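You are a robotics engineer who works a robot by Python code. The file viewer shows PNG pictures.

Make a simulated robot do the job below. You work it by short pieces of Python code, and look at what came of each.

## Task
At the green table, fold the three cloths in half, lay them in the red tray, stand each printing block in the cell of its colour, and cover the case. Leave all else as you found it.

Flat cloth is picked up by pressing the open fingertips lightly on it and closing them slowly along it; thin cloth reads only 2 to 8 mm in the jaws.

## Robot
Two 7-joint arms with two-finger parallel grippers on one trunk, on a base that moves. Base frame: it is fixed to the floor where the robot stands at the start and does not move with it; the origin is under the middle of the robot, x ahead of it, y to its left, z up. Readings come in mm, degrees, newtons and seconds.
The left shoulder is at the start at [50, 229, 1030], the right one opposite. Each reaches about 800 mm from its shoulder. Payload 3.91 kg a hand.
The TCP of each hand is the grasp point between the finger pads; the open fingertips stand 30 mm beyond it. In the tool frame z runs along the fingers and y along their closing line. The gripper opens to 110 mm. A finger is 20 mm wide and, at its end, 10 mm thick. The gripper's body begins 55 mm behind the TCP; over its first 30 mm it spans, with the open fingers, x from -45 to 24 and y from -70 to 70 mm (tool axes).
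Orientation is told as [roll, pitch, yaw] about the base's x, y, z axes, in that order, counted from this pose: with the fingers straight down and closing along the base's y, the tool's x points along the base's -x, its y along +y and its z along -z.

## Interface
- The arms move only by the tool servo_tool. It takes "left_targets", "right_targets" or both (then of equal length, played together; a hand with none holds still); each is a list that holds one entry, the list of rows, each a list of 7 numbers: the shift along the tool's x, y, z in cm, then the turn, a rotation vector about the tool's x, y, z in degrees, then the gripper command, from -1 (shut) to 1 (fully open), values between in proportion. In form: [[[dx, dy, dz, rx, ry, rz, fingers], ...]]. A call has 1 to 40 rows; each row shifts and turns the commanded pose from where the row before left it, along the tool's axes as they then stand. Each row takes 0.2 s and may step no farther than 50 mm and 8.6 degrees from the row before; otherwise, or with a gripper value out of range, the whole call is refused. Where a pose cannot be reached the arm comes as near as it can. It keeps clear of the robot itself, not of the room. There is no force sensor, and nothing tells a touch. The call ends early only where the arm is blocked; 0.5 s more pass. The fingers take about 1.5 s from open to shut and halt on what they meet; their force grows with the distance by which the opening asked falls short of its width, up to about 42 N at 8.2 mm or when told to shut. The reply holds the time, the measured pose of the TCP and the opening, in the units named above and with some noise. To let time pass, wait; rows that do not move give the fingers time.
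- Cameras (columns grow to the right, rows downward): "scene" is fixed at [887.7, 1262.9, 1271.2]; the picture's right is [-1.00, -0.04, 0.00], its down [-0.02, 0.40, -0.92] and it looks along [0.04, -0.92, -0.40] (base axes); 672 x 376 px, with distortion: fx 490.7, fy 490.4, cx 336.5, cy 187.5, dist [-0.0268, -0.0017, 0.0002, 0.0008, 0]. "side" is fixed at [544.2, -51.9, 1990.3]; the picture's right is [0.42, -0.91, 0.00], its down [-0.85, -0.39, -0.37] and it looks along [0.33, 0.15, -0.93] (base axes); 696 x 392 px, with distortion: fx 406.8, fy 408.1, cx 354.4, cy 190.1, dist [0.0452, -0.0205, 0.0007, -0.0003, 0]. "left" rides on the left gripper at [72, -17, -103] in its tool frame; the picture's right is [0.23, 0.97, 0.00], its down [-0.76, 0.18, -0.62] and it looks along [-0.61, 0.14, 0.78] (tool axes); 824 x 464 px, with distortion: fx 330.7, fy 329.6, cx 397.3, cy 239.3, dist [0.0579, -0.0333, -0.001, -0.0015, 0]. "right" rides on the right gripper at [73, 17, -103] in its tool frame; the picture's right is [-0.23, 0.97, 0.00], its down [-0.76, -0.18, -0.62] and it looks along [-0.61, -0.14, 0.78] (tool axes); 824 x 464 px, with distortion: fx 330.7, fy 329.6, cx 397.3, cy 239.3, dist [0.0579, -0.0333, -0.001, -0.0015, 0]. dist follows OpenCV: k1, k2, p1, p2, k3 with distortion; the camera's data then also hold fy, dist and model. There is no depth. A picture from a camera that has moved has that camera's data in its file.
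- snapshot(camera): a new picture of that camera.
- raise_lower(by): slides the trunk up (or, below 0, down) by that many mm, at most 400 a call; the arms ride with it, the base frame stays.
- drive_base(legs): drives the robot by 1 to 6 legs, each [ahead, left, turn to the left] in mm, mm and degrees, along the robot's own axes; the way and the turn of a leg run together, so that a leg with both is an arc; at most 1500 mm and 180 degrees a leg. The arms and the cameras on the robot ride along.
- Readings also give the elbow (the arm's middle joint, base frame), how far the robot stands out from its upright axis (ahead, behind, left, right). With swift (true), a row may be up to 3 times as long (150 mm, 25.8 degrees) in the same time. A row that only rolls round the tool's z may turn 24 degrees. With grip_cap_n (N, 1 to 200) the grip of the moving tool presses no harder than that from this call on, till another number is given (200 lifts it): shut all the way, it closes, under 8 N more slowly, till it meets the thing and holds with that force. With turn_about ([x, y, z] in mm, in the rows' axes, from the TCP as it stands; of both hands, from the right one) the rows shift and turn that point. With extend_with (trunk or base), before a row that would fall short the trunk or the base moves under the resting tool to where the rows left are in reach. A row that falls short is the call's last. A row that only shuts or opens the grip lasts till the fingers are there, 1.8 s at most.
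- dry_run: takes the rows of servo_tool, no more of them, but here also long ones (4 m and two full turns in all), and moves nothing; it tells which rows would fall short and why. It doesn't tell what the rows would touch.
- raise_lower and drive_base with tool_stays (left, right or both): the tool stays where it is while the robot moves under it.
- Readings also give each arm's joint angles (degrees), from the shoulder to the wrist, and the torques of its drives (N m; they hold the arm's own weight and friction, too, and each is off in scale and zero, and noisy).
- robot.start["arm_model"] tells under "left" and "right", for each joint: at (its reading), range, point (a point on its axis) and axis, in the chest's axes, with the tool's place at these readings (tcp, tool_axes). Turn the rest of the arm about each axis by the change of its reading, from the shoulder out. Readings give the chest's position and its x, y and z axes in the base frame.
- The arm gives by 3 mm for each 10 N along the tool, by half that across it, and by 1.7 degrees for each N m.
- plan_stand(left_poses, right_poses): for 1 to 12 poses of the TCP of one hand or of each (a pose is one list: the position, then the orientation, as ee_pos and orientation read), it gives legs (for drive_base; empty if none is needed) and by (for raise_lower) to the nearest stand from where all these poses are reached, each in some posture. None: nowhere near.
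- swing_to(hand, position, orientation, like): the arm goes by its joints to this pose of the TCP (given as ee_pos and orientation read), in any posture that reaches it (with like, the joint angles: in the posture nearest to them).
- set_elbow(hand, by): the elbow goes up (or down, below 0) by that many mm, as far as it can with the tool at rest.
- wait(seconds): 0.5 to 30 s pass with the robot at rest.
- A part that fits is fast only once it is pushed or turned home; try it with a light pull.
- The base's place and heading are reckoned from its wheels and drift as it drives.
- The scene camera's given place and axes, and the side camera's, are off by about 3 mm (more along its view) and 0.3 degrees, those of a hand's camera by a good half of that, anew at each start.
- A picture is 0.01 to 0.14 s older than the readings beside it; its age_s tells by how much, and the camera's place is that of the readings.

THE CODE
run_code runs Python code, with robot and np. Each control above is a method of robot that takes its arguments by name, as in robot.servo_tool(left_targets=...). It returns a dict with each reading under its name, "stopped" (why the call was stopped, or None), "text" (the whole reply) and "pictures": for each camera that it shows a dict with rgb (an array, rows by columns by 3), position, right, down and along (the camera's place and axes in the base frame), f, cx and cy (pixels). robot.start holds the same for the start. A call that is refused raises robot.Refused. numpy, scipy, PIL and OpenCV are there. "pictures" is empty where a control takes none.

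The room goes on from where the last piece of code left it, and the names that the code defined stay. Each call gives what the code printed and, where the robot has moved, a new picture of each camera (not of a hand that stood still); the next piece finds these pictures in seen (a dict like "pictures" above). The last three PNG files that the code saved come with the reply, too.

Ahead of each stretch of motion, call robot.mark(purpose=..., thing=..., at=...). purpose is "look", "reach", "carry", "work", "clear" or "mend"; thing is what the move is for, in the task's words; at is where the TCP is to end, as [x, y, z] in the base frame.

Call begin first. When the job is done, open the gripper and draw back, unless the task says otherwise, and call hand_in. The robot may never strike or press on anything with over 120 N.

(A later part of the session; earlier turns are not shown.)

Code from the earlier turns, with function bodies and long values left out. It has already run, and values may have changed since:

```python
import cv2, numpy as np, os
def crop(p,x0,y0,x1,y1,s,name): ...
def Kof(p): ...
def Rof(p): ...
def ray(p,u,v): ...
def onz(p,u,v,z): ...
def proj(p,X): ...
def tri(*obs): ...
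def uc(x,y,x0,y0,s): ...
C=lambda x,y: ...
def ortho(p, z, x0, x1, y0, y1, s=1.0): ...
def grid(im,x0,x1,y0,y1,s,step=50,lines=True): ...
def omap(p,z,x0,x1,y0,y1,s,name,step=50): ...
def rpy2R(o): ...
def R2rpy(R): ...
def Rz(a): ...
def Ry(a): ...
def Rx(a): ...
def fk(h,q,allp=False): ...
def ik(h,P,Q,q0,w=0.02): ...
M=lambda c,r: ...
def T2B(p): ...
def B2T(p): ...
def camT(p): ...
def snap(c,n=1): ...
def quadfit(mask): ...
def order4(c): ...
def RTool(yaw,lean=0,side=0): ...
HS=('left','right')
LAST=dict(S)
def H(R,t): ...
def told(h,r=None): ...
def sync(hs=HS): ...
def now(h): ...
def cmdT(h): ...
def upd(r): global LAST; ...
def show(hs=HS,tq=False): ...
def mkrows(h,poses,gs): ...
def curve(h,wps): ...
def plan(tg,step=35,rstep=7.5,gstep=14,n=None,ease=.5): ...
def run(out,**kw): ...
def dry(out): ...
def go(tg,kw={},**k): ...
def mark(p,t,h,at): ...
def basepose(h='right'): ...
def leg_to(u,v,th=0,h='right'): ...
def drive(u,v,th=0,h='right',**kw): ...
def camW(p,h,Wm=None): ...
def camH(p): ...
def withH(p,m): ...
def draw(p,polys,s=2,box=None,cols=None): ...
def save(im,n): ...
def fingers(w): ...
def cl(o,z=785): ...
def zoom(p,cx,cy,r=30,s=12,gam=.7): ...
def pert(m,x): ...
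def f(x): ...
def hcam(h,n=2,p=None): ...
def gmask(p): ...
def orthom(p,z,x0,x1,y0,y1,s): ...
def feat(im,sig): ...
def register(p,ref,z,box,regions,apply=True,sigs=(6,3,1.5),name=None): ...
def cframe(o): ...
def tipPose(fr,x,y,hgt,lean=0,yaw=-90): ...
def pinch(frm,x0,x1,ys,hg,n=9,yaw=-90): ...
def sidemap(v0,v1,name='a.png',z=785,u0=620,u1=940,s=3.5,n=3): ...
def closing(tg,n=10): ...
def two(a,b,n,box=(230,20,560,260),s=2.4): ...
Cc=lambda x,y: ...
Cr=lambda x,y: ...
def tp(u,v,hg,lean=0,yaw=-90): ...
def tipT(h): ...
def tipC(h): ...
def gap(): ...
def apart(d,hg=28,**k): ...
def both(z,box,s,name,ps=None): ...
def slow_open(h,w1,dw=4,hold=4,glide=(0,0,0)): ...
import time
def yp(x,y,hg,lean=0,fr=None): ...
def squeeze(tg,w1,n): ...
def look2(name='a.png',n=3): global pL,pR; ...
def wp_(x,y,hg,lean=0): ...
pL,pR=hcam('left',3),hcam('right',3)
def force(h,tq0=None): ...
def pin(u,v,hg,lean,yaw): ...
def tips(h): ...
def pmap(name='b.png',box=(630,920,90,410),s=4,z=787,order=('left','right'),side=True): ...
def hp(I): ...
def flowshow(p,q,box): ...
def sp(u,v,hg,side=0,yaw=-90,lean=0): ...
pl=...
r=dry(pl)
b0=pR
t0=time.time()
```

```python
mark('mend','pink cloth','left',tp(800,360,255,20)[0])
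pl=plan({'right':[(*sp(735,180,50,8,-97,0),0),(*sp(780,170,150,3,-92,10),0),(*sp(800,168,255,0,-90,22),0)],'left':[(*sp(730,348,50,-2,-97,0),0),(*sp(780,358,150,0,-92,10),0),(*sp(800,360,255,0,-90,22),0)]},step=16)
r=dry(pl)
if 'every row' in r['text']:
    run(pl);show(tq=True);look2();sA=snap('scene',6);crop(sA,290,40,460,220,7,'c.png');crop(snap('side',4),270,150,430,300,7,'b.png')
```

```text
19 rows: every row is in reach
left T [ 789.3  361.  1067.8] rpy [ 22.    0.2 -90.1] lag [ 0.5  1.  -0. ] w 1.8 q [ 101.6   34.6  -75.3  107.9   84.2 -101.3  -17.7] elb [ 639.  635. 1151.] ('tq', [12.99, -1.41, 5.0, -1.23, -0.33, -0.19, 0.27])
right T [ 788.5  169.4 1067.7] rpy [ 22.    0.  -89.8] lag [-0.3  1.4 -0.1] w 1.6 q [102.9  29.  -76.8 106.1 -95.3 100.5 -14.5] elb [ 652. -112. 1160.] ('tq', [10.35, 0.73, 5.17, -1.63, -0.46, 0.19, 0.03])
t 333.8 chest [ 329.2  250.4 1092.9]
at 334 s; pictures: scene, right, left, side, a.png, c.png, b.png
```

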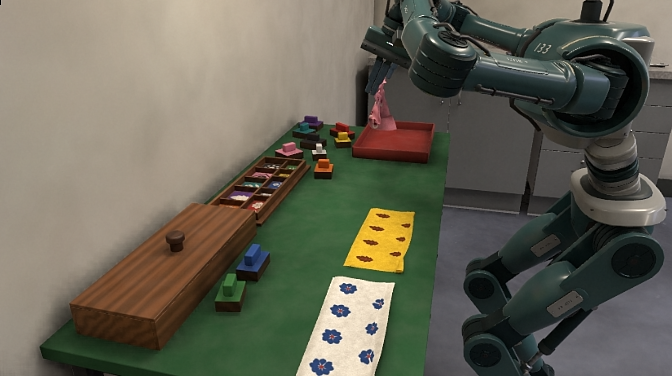

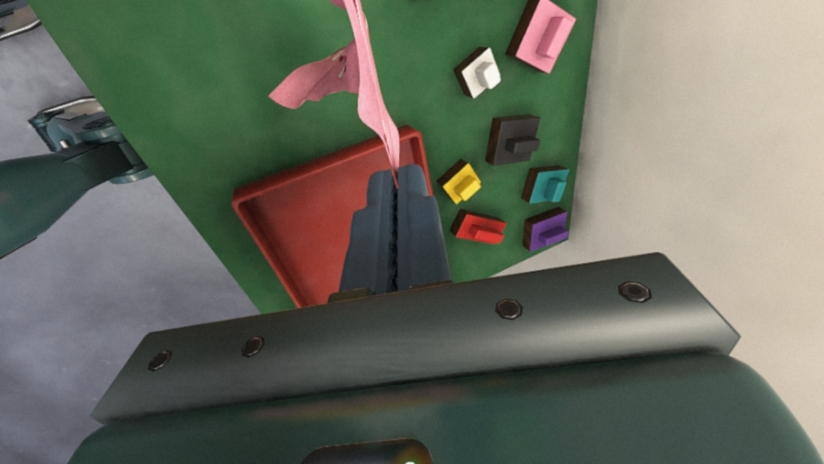

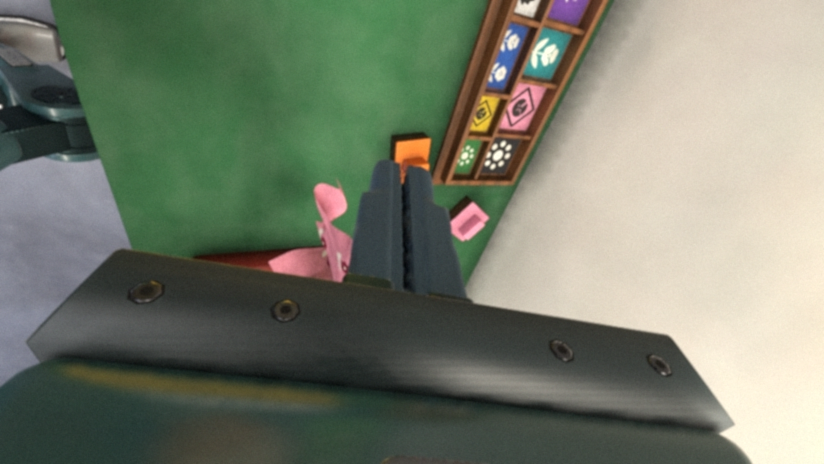

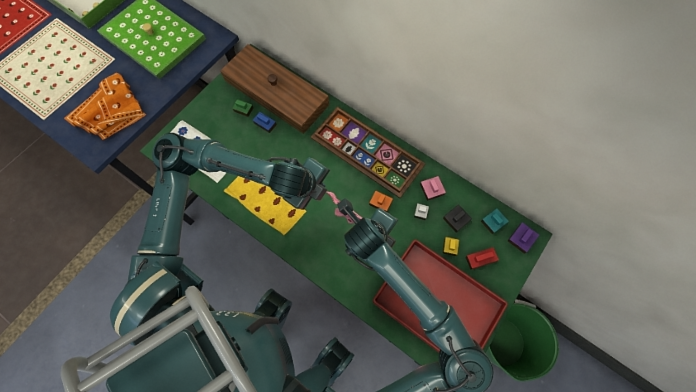

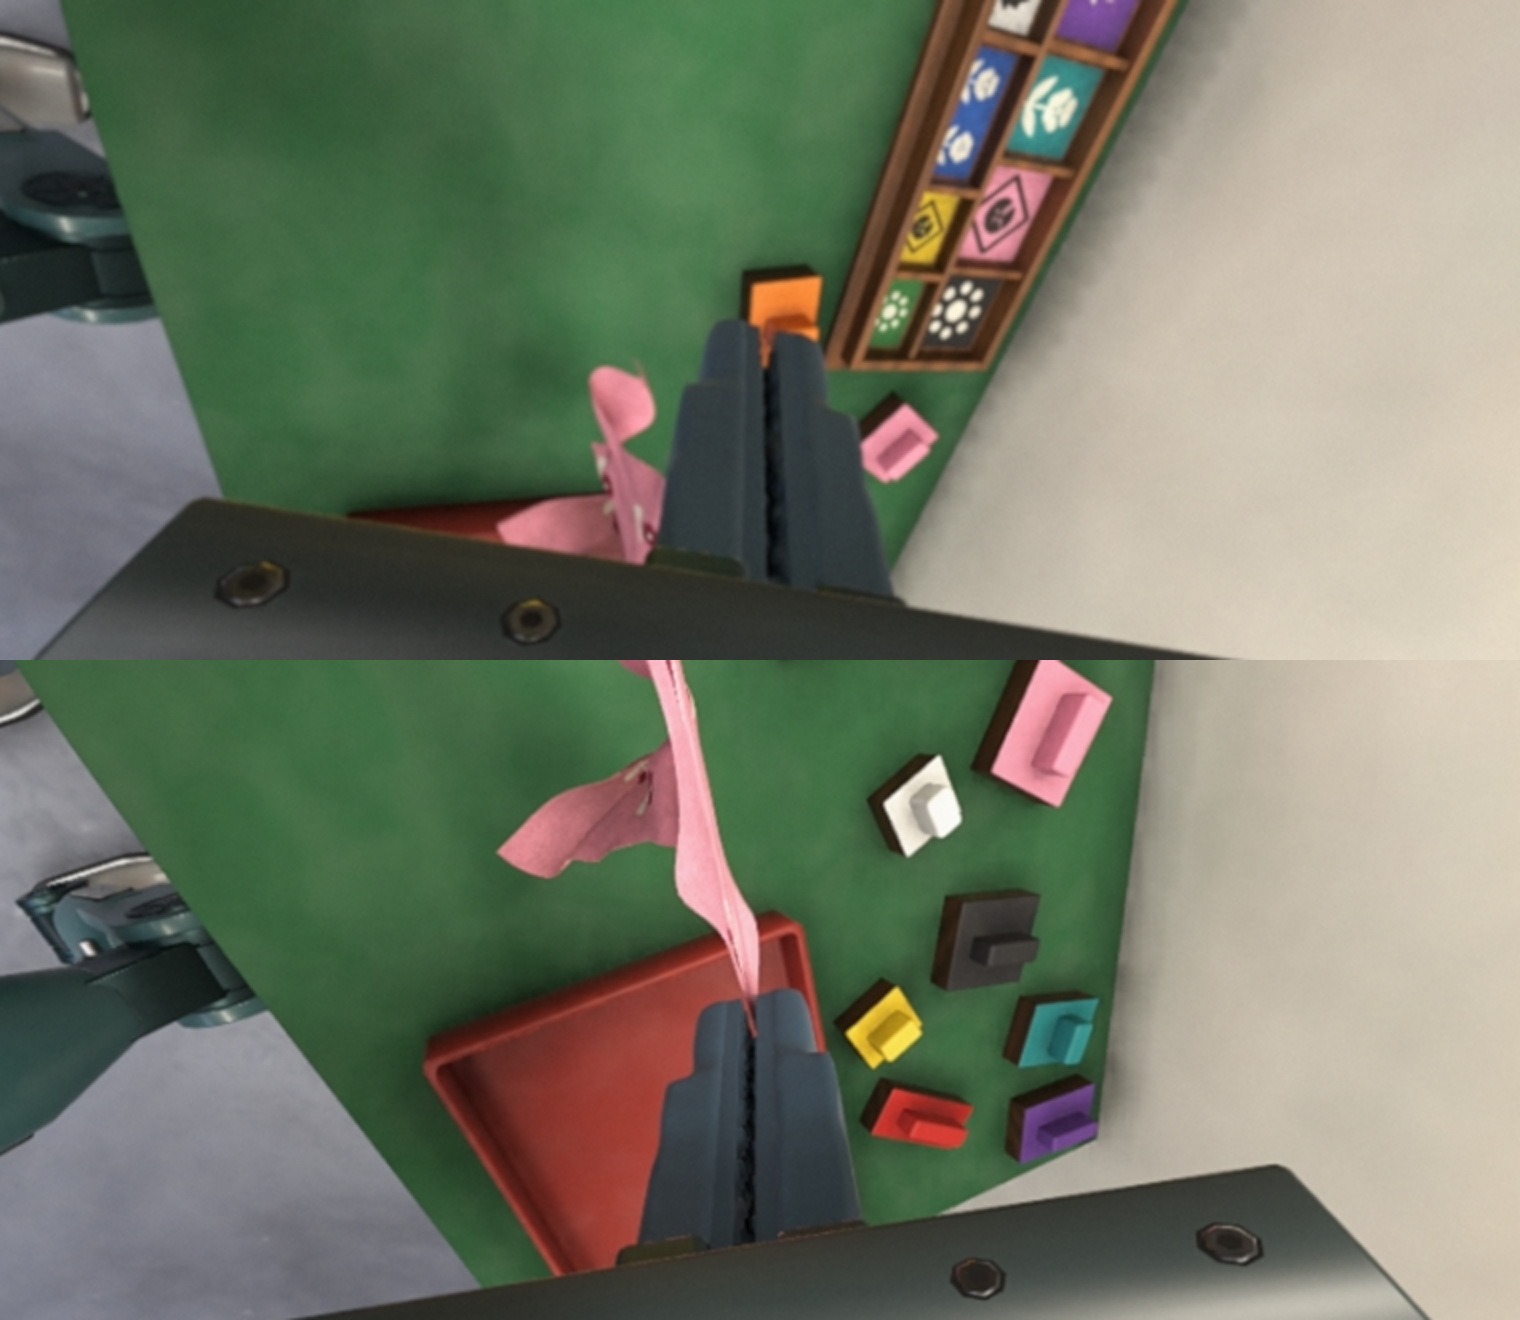

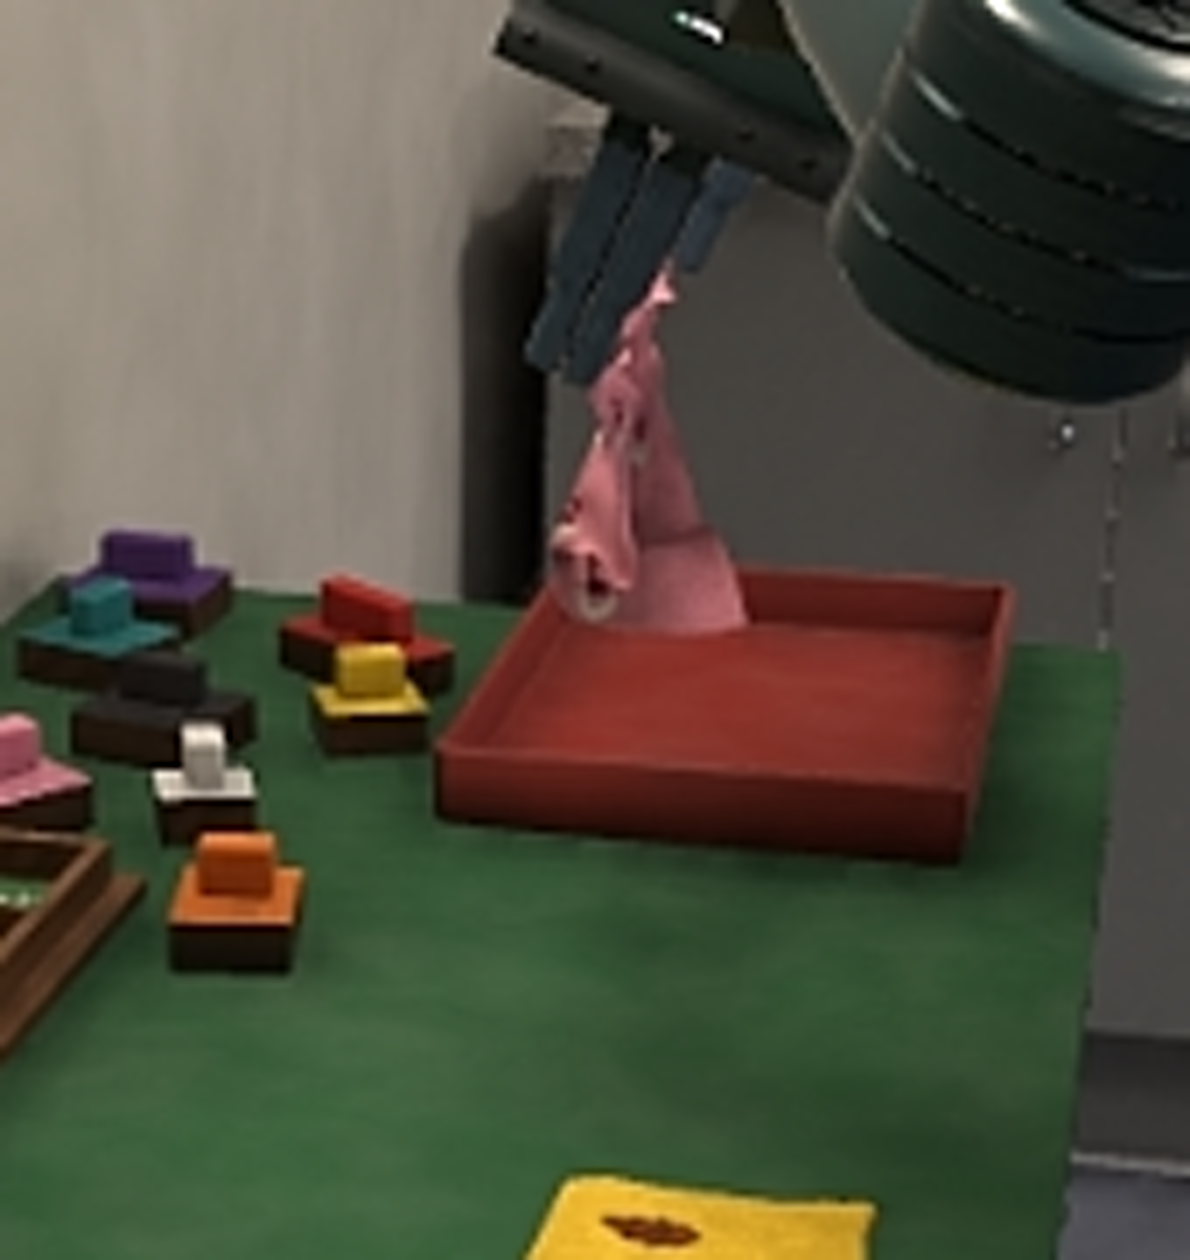

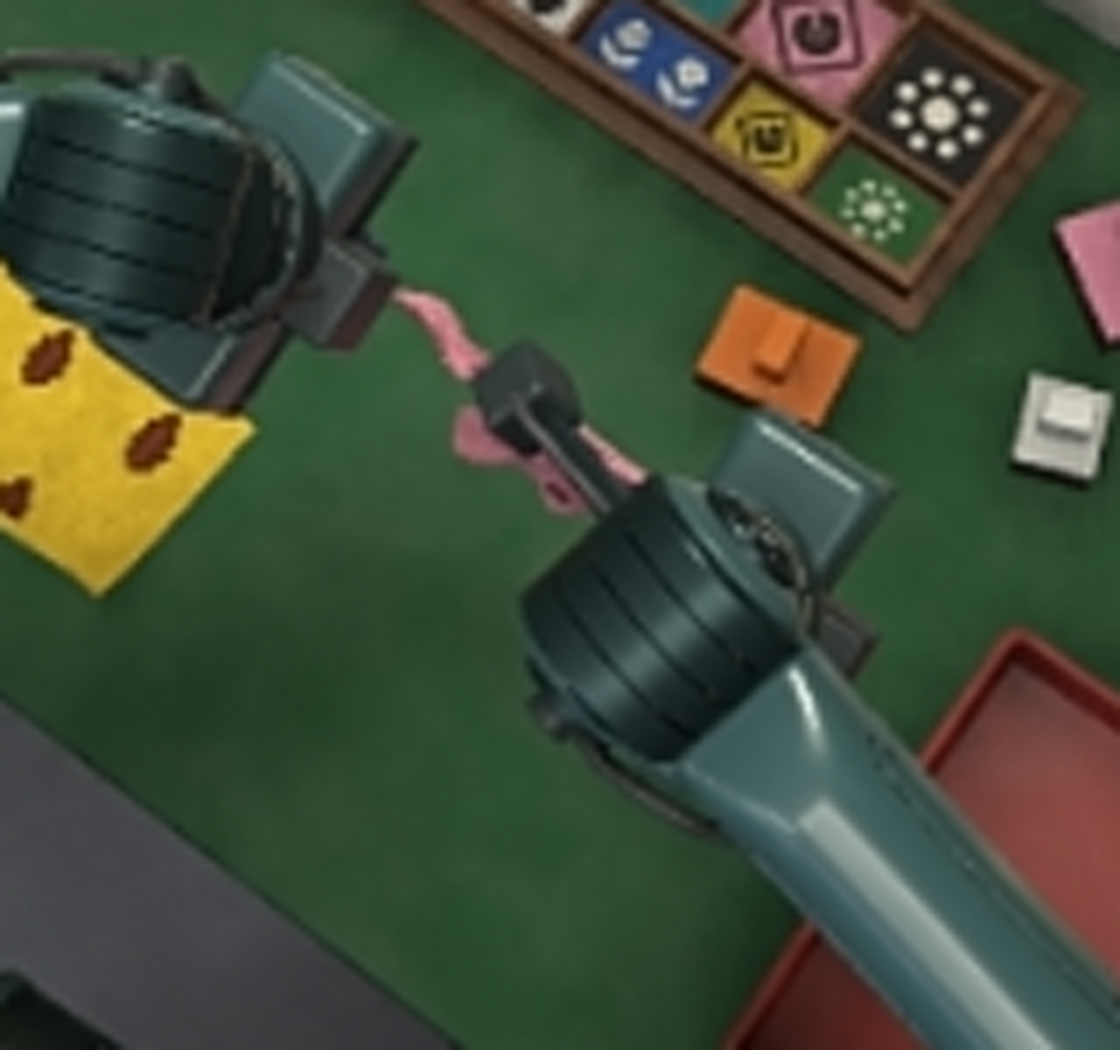

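```python
upd(robot.wait(seconds=4));a0,b0,s0=hcam('left',4),hcam('right',4),snap('scene',8)
t0=time.time();upd(robot.wait(seconds=30));print('wall',time.time()-t0);a1,b1,s1=hcam('left',4),hcam('right',4),snap('scene',8)
save(np.vstack([np.hstack([cv2.resize(p['rgb'][0:190,250:420],None,fx=4,fy=4,interpolation=cv2.INTER_CUBIC) for p in (b0,b1)]),np.hstack([cv2.resize(p['rgb'][70:140,350:418],None,fx=10,fy=10,interpolation=cv2.INTER_CUBIC) for p in (s0,s1)])]),'a.png')
print(tri((camW(b1,'right'),*uc(498,192,20,0,2)),(camT(s1),*uc(748,626,290,40,7))))
```

```text
wall 65.36975765228271
(array([760.9, 197.2, 909.9]), [2.1, 2.1])
at 368 s; pictures: scene, side, a.png
```

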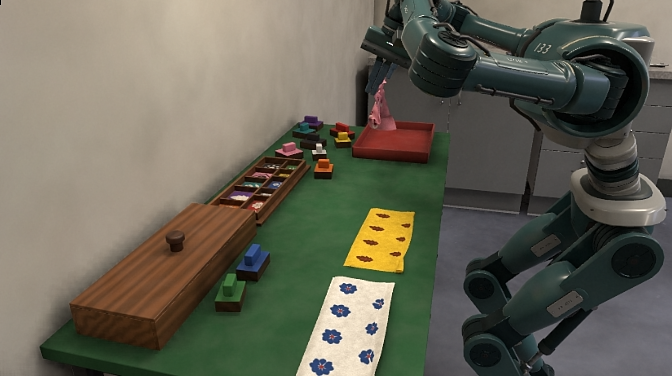

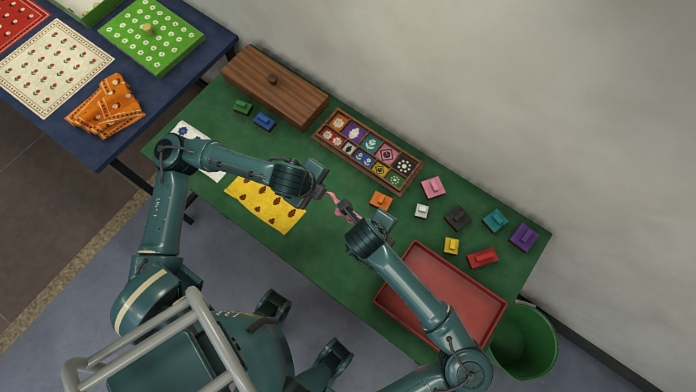

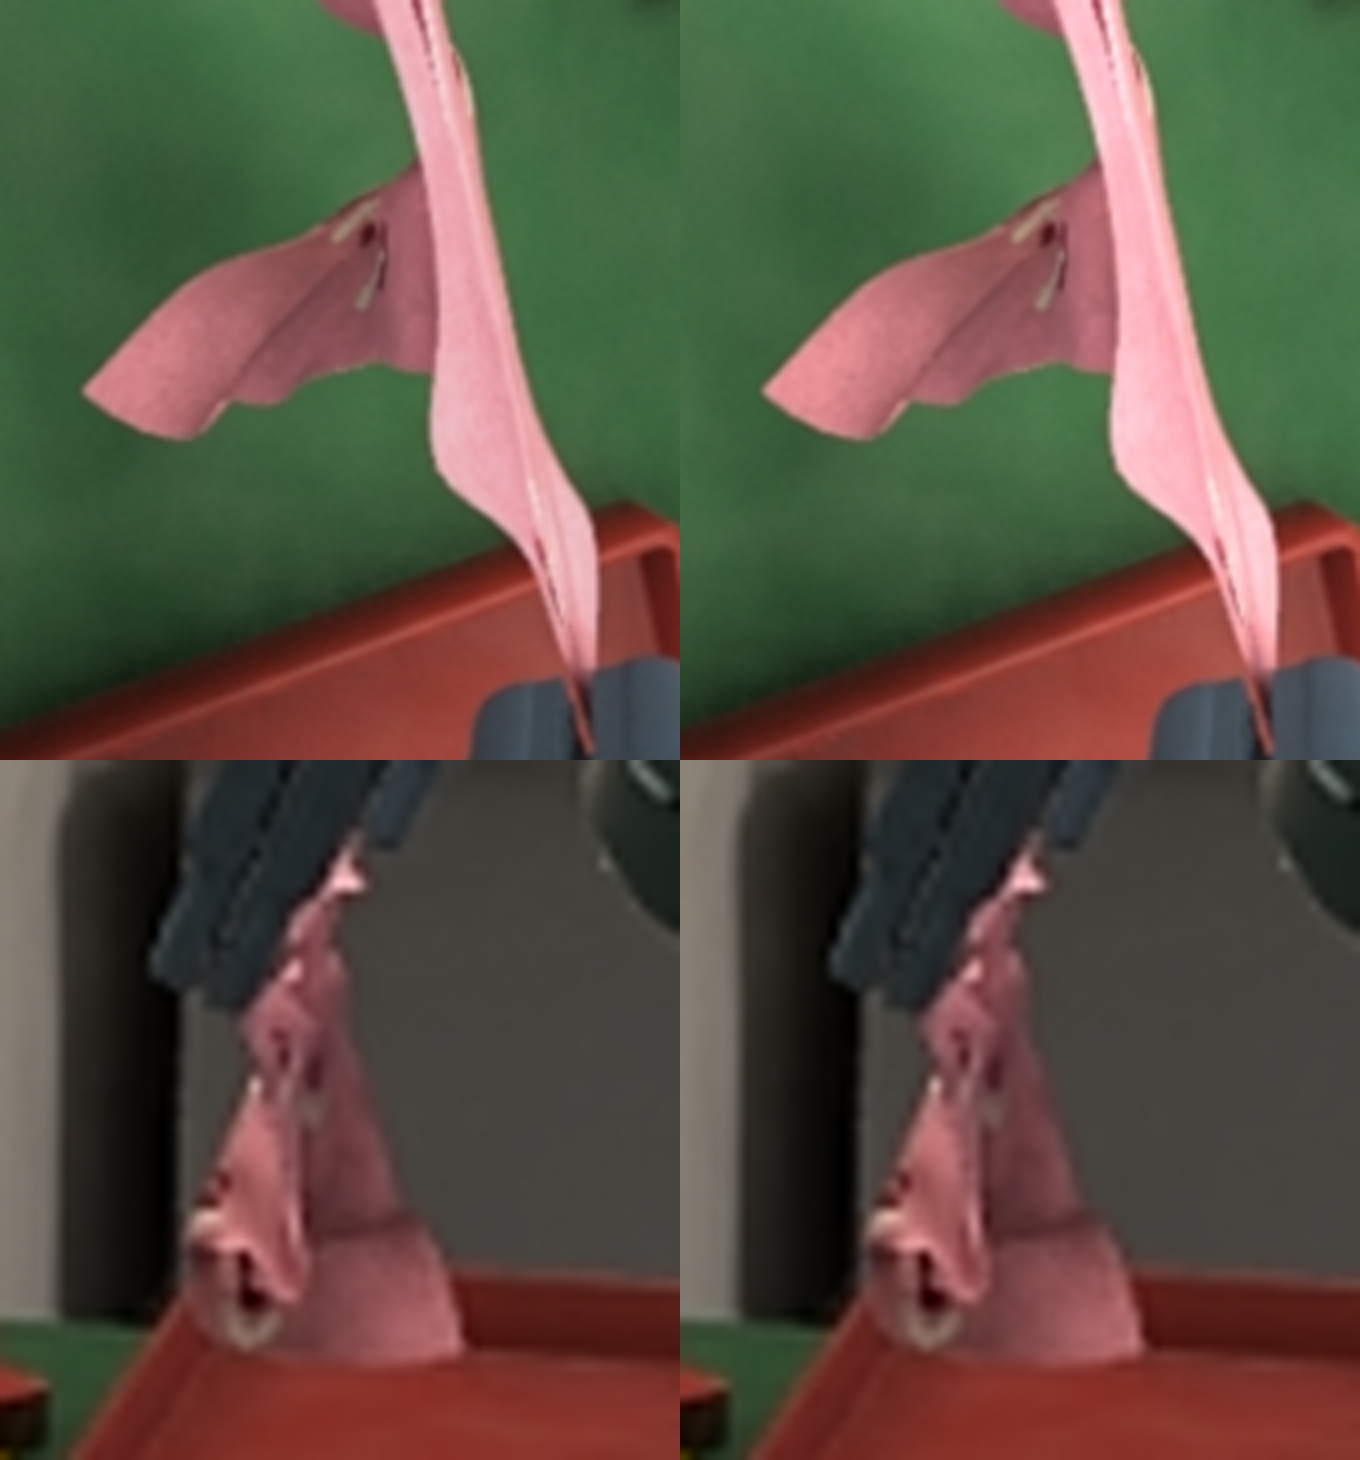

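```python
go({'right':[(*sp(850,168,235,0,-90,55),0)],'left':[(*sp(850,360,235,0,-90,55),0)]},step=15,rstep=5);show(tq=True)
TQ0={h:np.array(LAST[h+'_joint torques']) for h in HS}
def sheet(u,name='b.png',box=(-260,20,110,420),s=3,ref=None):
    """view on the vertical plane at u; rows: height under the fingertips, columns: v"""
    z0=tipT('right')[2];zz,vv=np.mgrid[z0+box[1]:z0+box[0]:-1/s,box[3]:box[2]:-1/s];X=np.stack([np.full(zz.size,u),vv.ravel(),zz.ravel()],1);ims=[]
    for p,h in ((pL,'left'),(pR,'right')):
        q=camW(p,h);uv=np.array(proj(q,X),np.float32).reshape(*zz.shape,2);ims.append(grid(cv2.remap(q['rgb'],uv[...,0],uv[...,1],cv2.INTER_CUBIC),*box,s,20))
    im=np.hstack(ims);save(im,name);return im
look2();h0=sheet(850,s=2.4)
for d in (5,10,15,20):
    go({'right':[(*sp(850,168-d,235,0,-90,55),0)],'left':[(*sp(850,360+d,235,0,-90,55),0)]},step=2.5)
    fl,fr=force('left',TQ0['left']),force('right',TQ0['right']);g=gap();print(d,np.round(g,1),fl,fr,LAST['left_width'],LAST['right_width'])
    if g[1]-g[0]>5: break
look2();h1=sheet(850,s=2.4);save(np.vstack([h0,h1]),'b.png')
```

```text
left T [ 825.1  360.3 1037.1] rpy [ 54.9  -0.2 -90.2] lag [-0.3  0.3 -0.1] w 1.6 q [ 96.3  39.8 -85.9 124.5  44.  -88.7  -5.5] elb [ 629.  659. 1122.] ('tq', [12.64, -0.18, 5.36, -0.5, -0.79, -0.2, 0.24])
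right T [ 825.4  169.  1037.1] rpy [ 55.3   0.1 -90. ] lag [-0.1  1.  -0.1] w 1.6 q [  98.4   33.   -88.2  122.4 -136.    90.5   -1.5] elb [ 647. -131. 1133.] ('tq', [9.44, 0.15, 4.99, -0.67, -1.34, 0.22, 0.12])
t 370.0 chest [ 329.3  250.3 1093.2]
5 [200.6 202. ] [1.7 0.6 1. ] [-0.6 -0.1  0.3] 1.6 1.6
10 [210.8 212. ] [0.2 0.  0.9] [-0.7  0.2  0.6] 1.6 1.6
15 [221.4 222. ] [ 0.9 -0.3  1.1] [-1.  -0.1  0.4] 1.6 1.6
20 [231.4 232. ] [-0.6 -0.3  2. ] [-0.3  1.1  0.3] 1.6 1.6
at 376 s; pictures: scene, right, left, side, a.png, b.png
```

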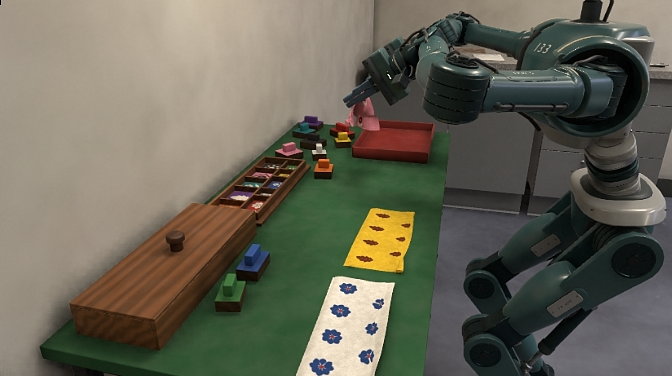

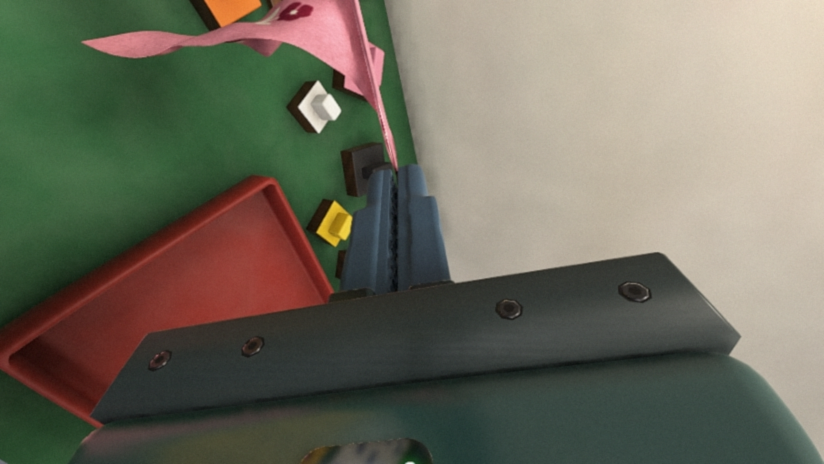

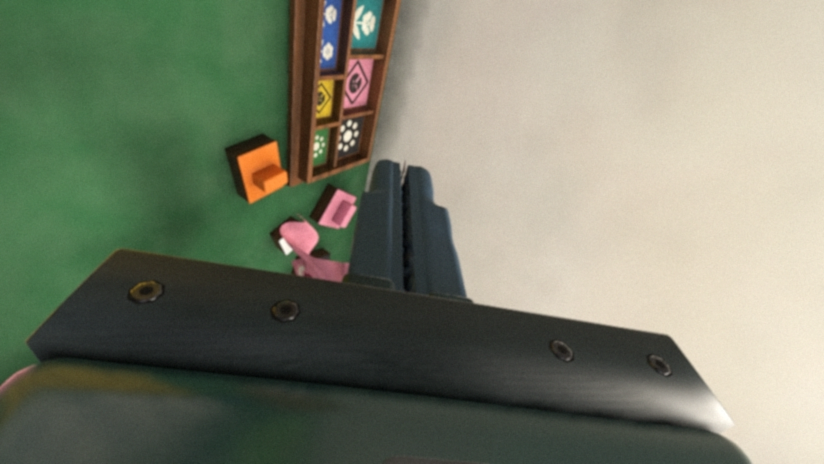

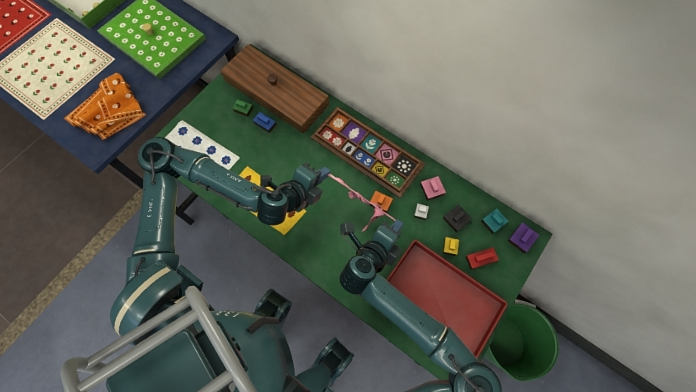

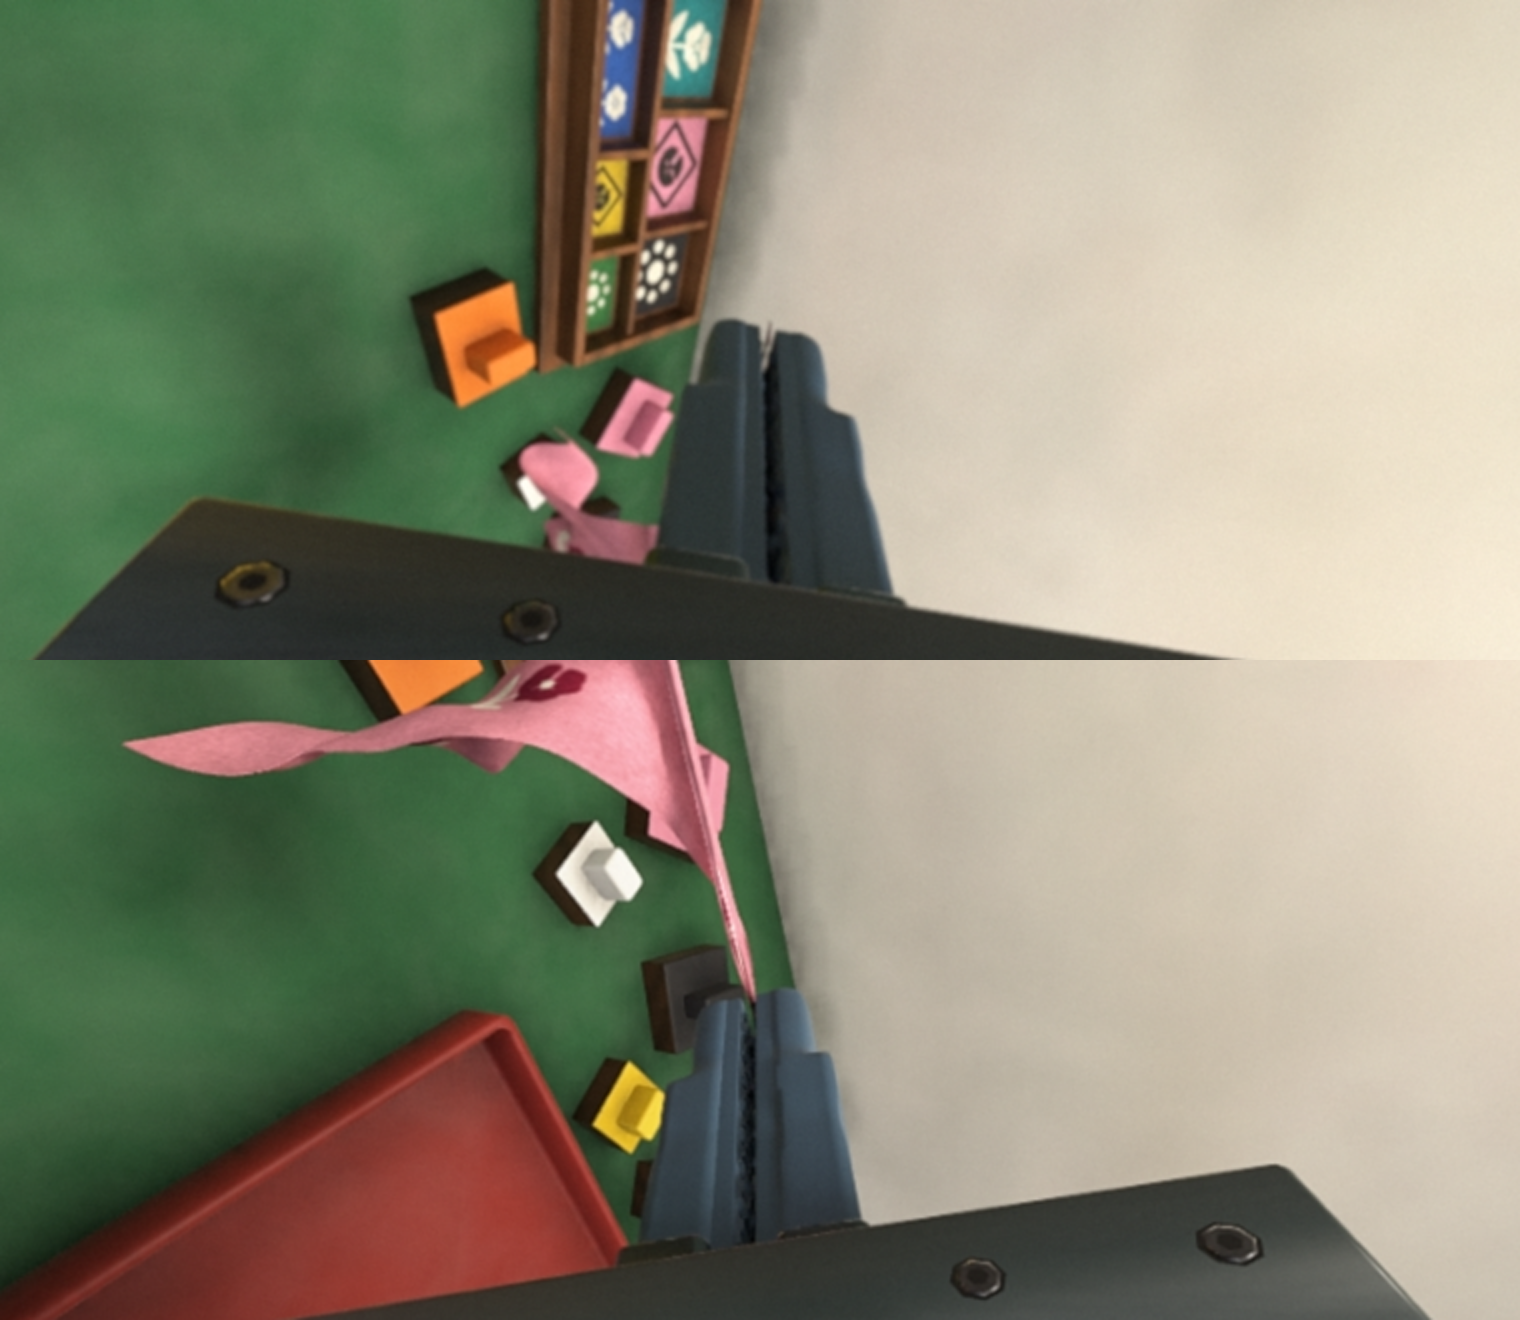

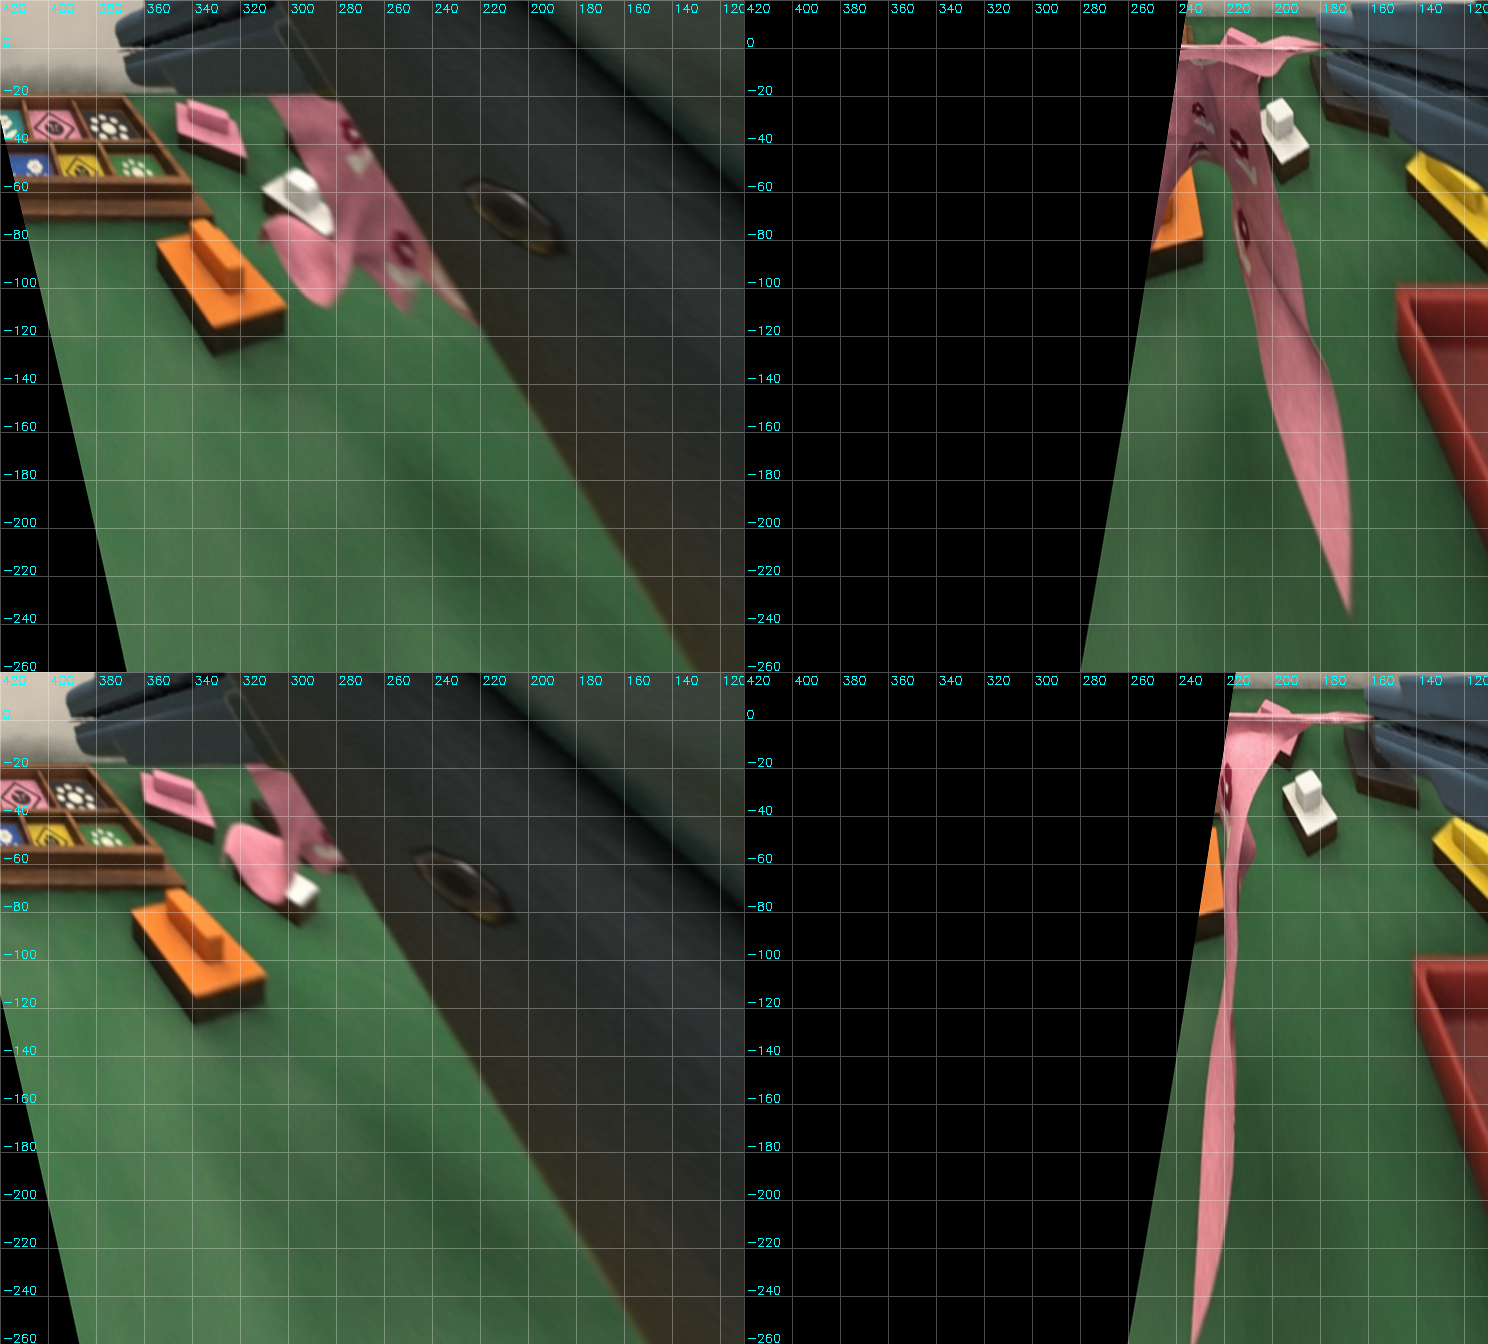

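```python
way=[(775,150,25),(775,112,17),(805,72,10),(840,35,4),(866,7,0)]
mark('mend','pink cloth','left',tp(866,380,7)[0])
pl=plan({'right':[(*sp(u,148,hh,0,-90,ln),0) for u,hh,ln in way],'left':[(*sp(u,380,hh,0,-90,ln),0) for u,hh,ln in way]},step=16)
r=dry(pl)
if 'every row' in r['text']:
    run(pl);show();look2();pmap();crop(snap('scene',6),320,120,450,230,8,'c.png')
```

```text
20 rows: every row is in reach
left T [865.8 380.1 821.9] rpy [  0.1  -0.1 -89.8] lag [-0.2  0.1 -0.1] w 1.8 q [ 79.7  26.9 -88.7  76.1  81.9 -84.4 -39.4] elb [ 660.  598. 1043.] 
right T [865.5 149.3 821.7] rpy [  0.1  -0.1 -89.9] lag [-0.5  1.3 -0.3] w 1.6 q [ 79.6  22.1 -88.7  74.7 -98.8  84.9 -37.2] elb [ 669.  -76. 1041.] 
t 380.3 chest [ 329.   250.3 1093.8]
at 381 s; pictures: scene, right, left, side, a.png, b.png, c.png
```

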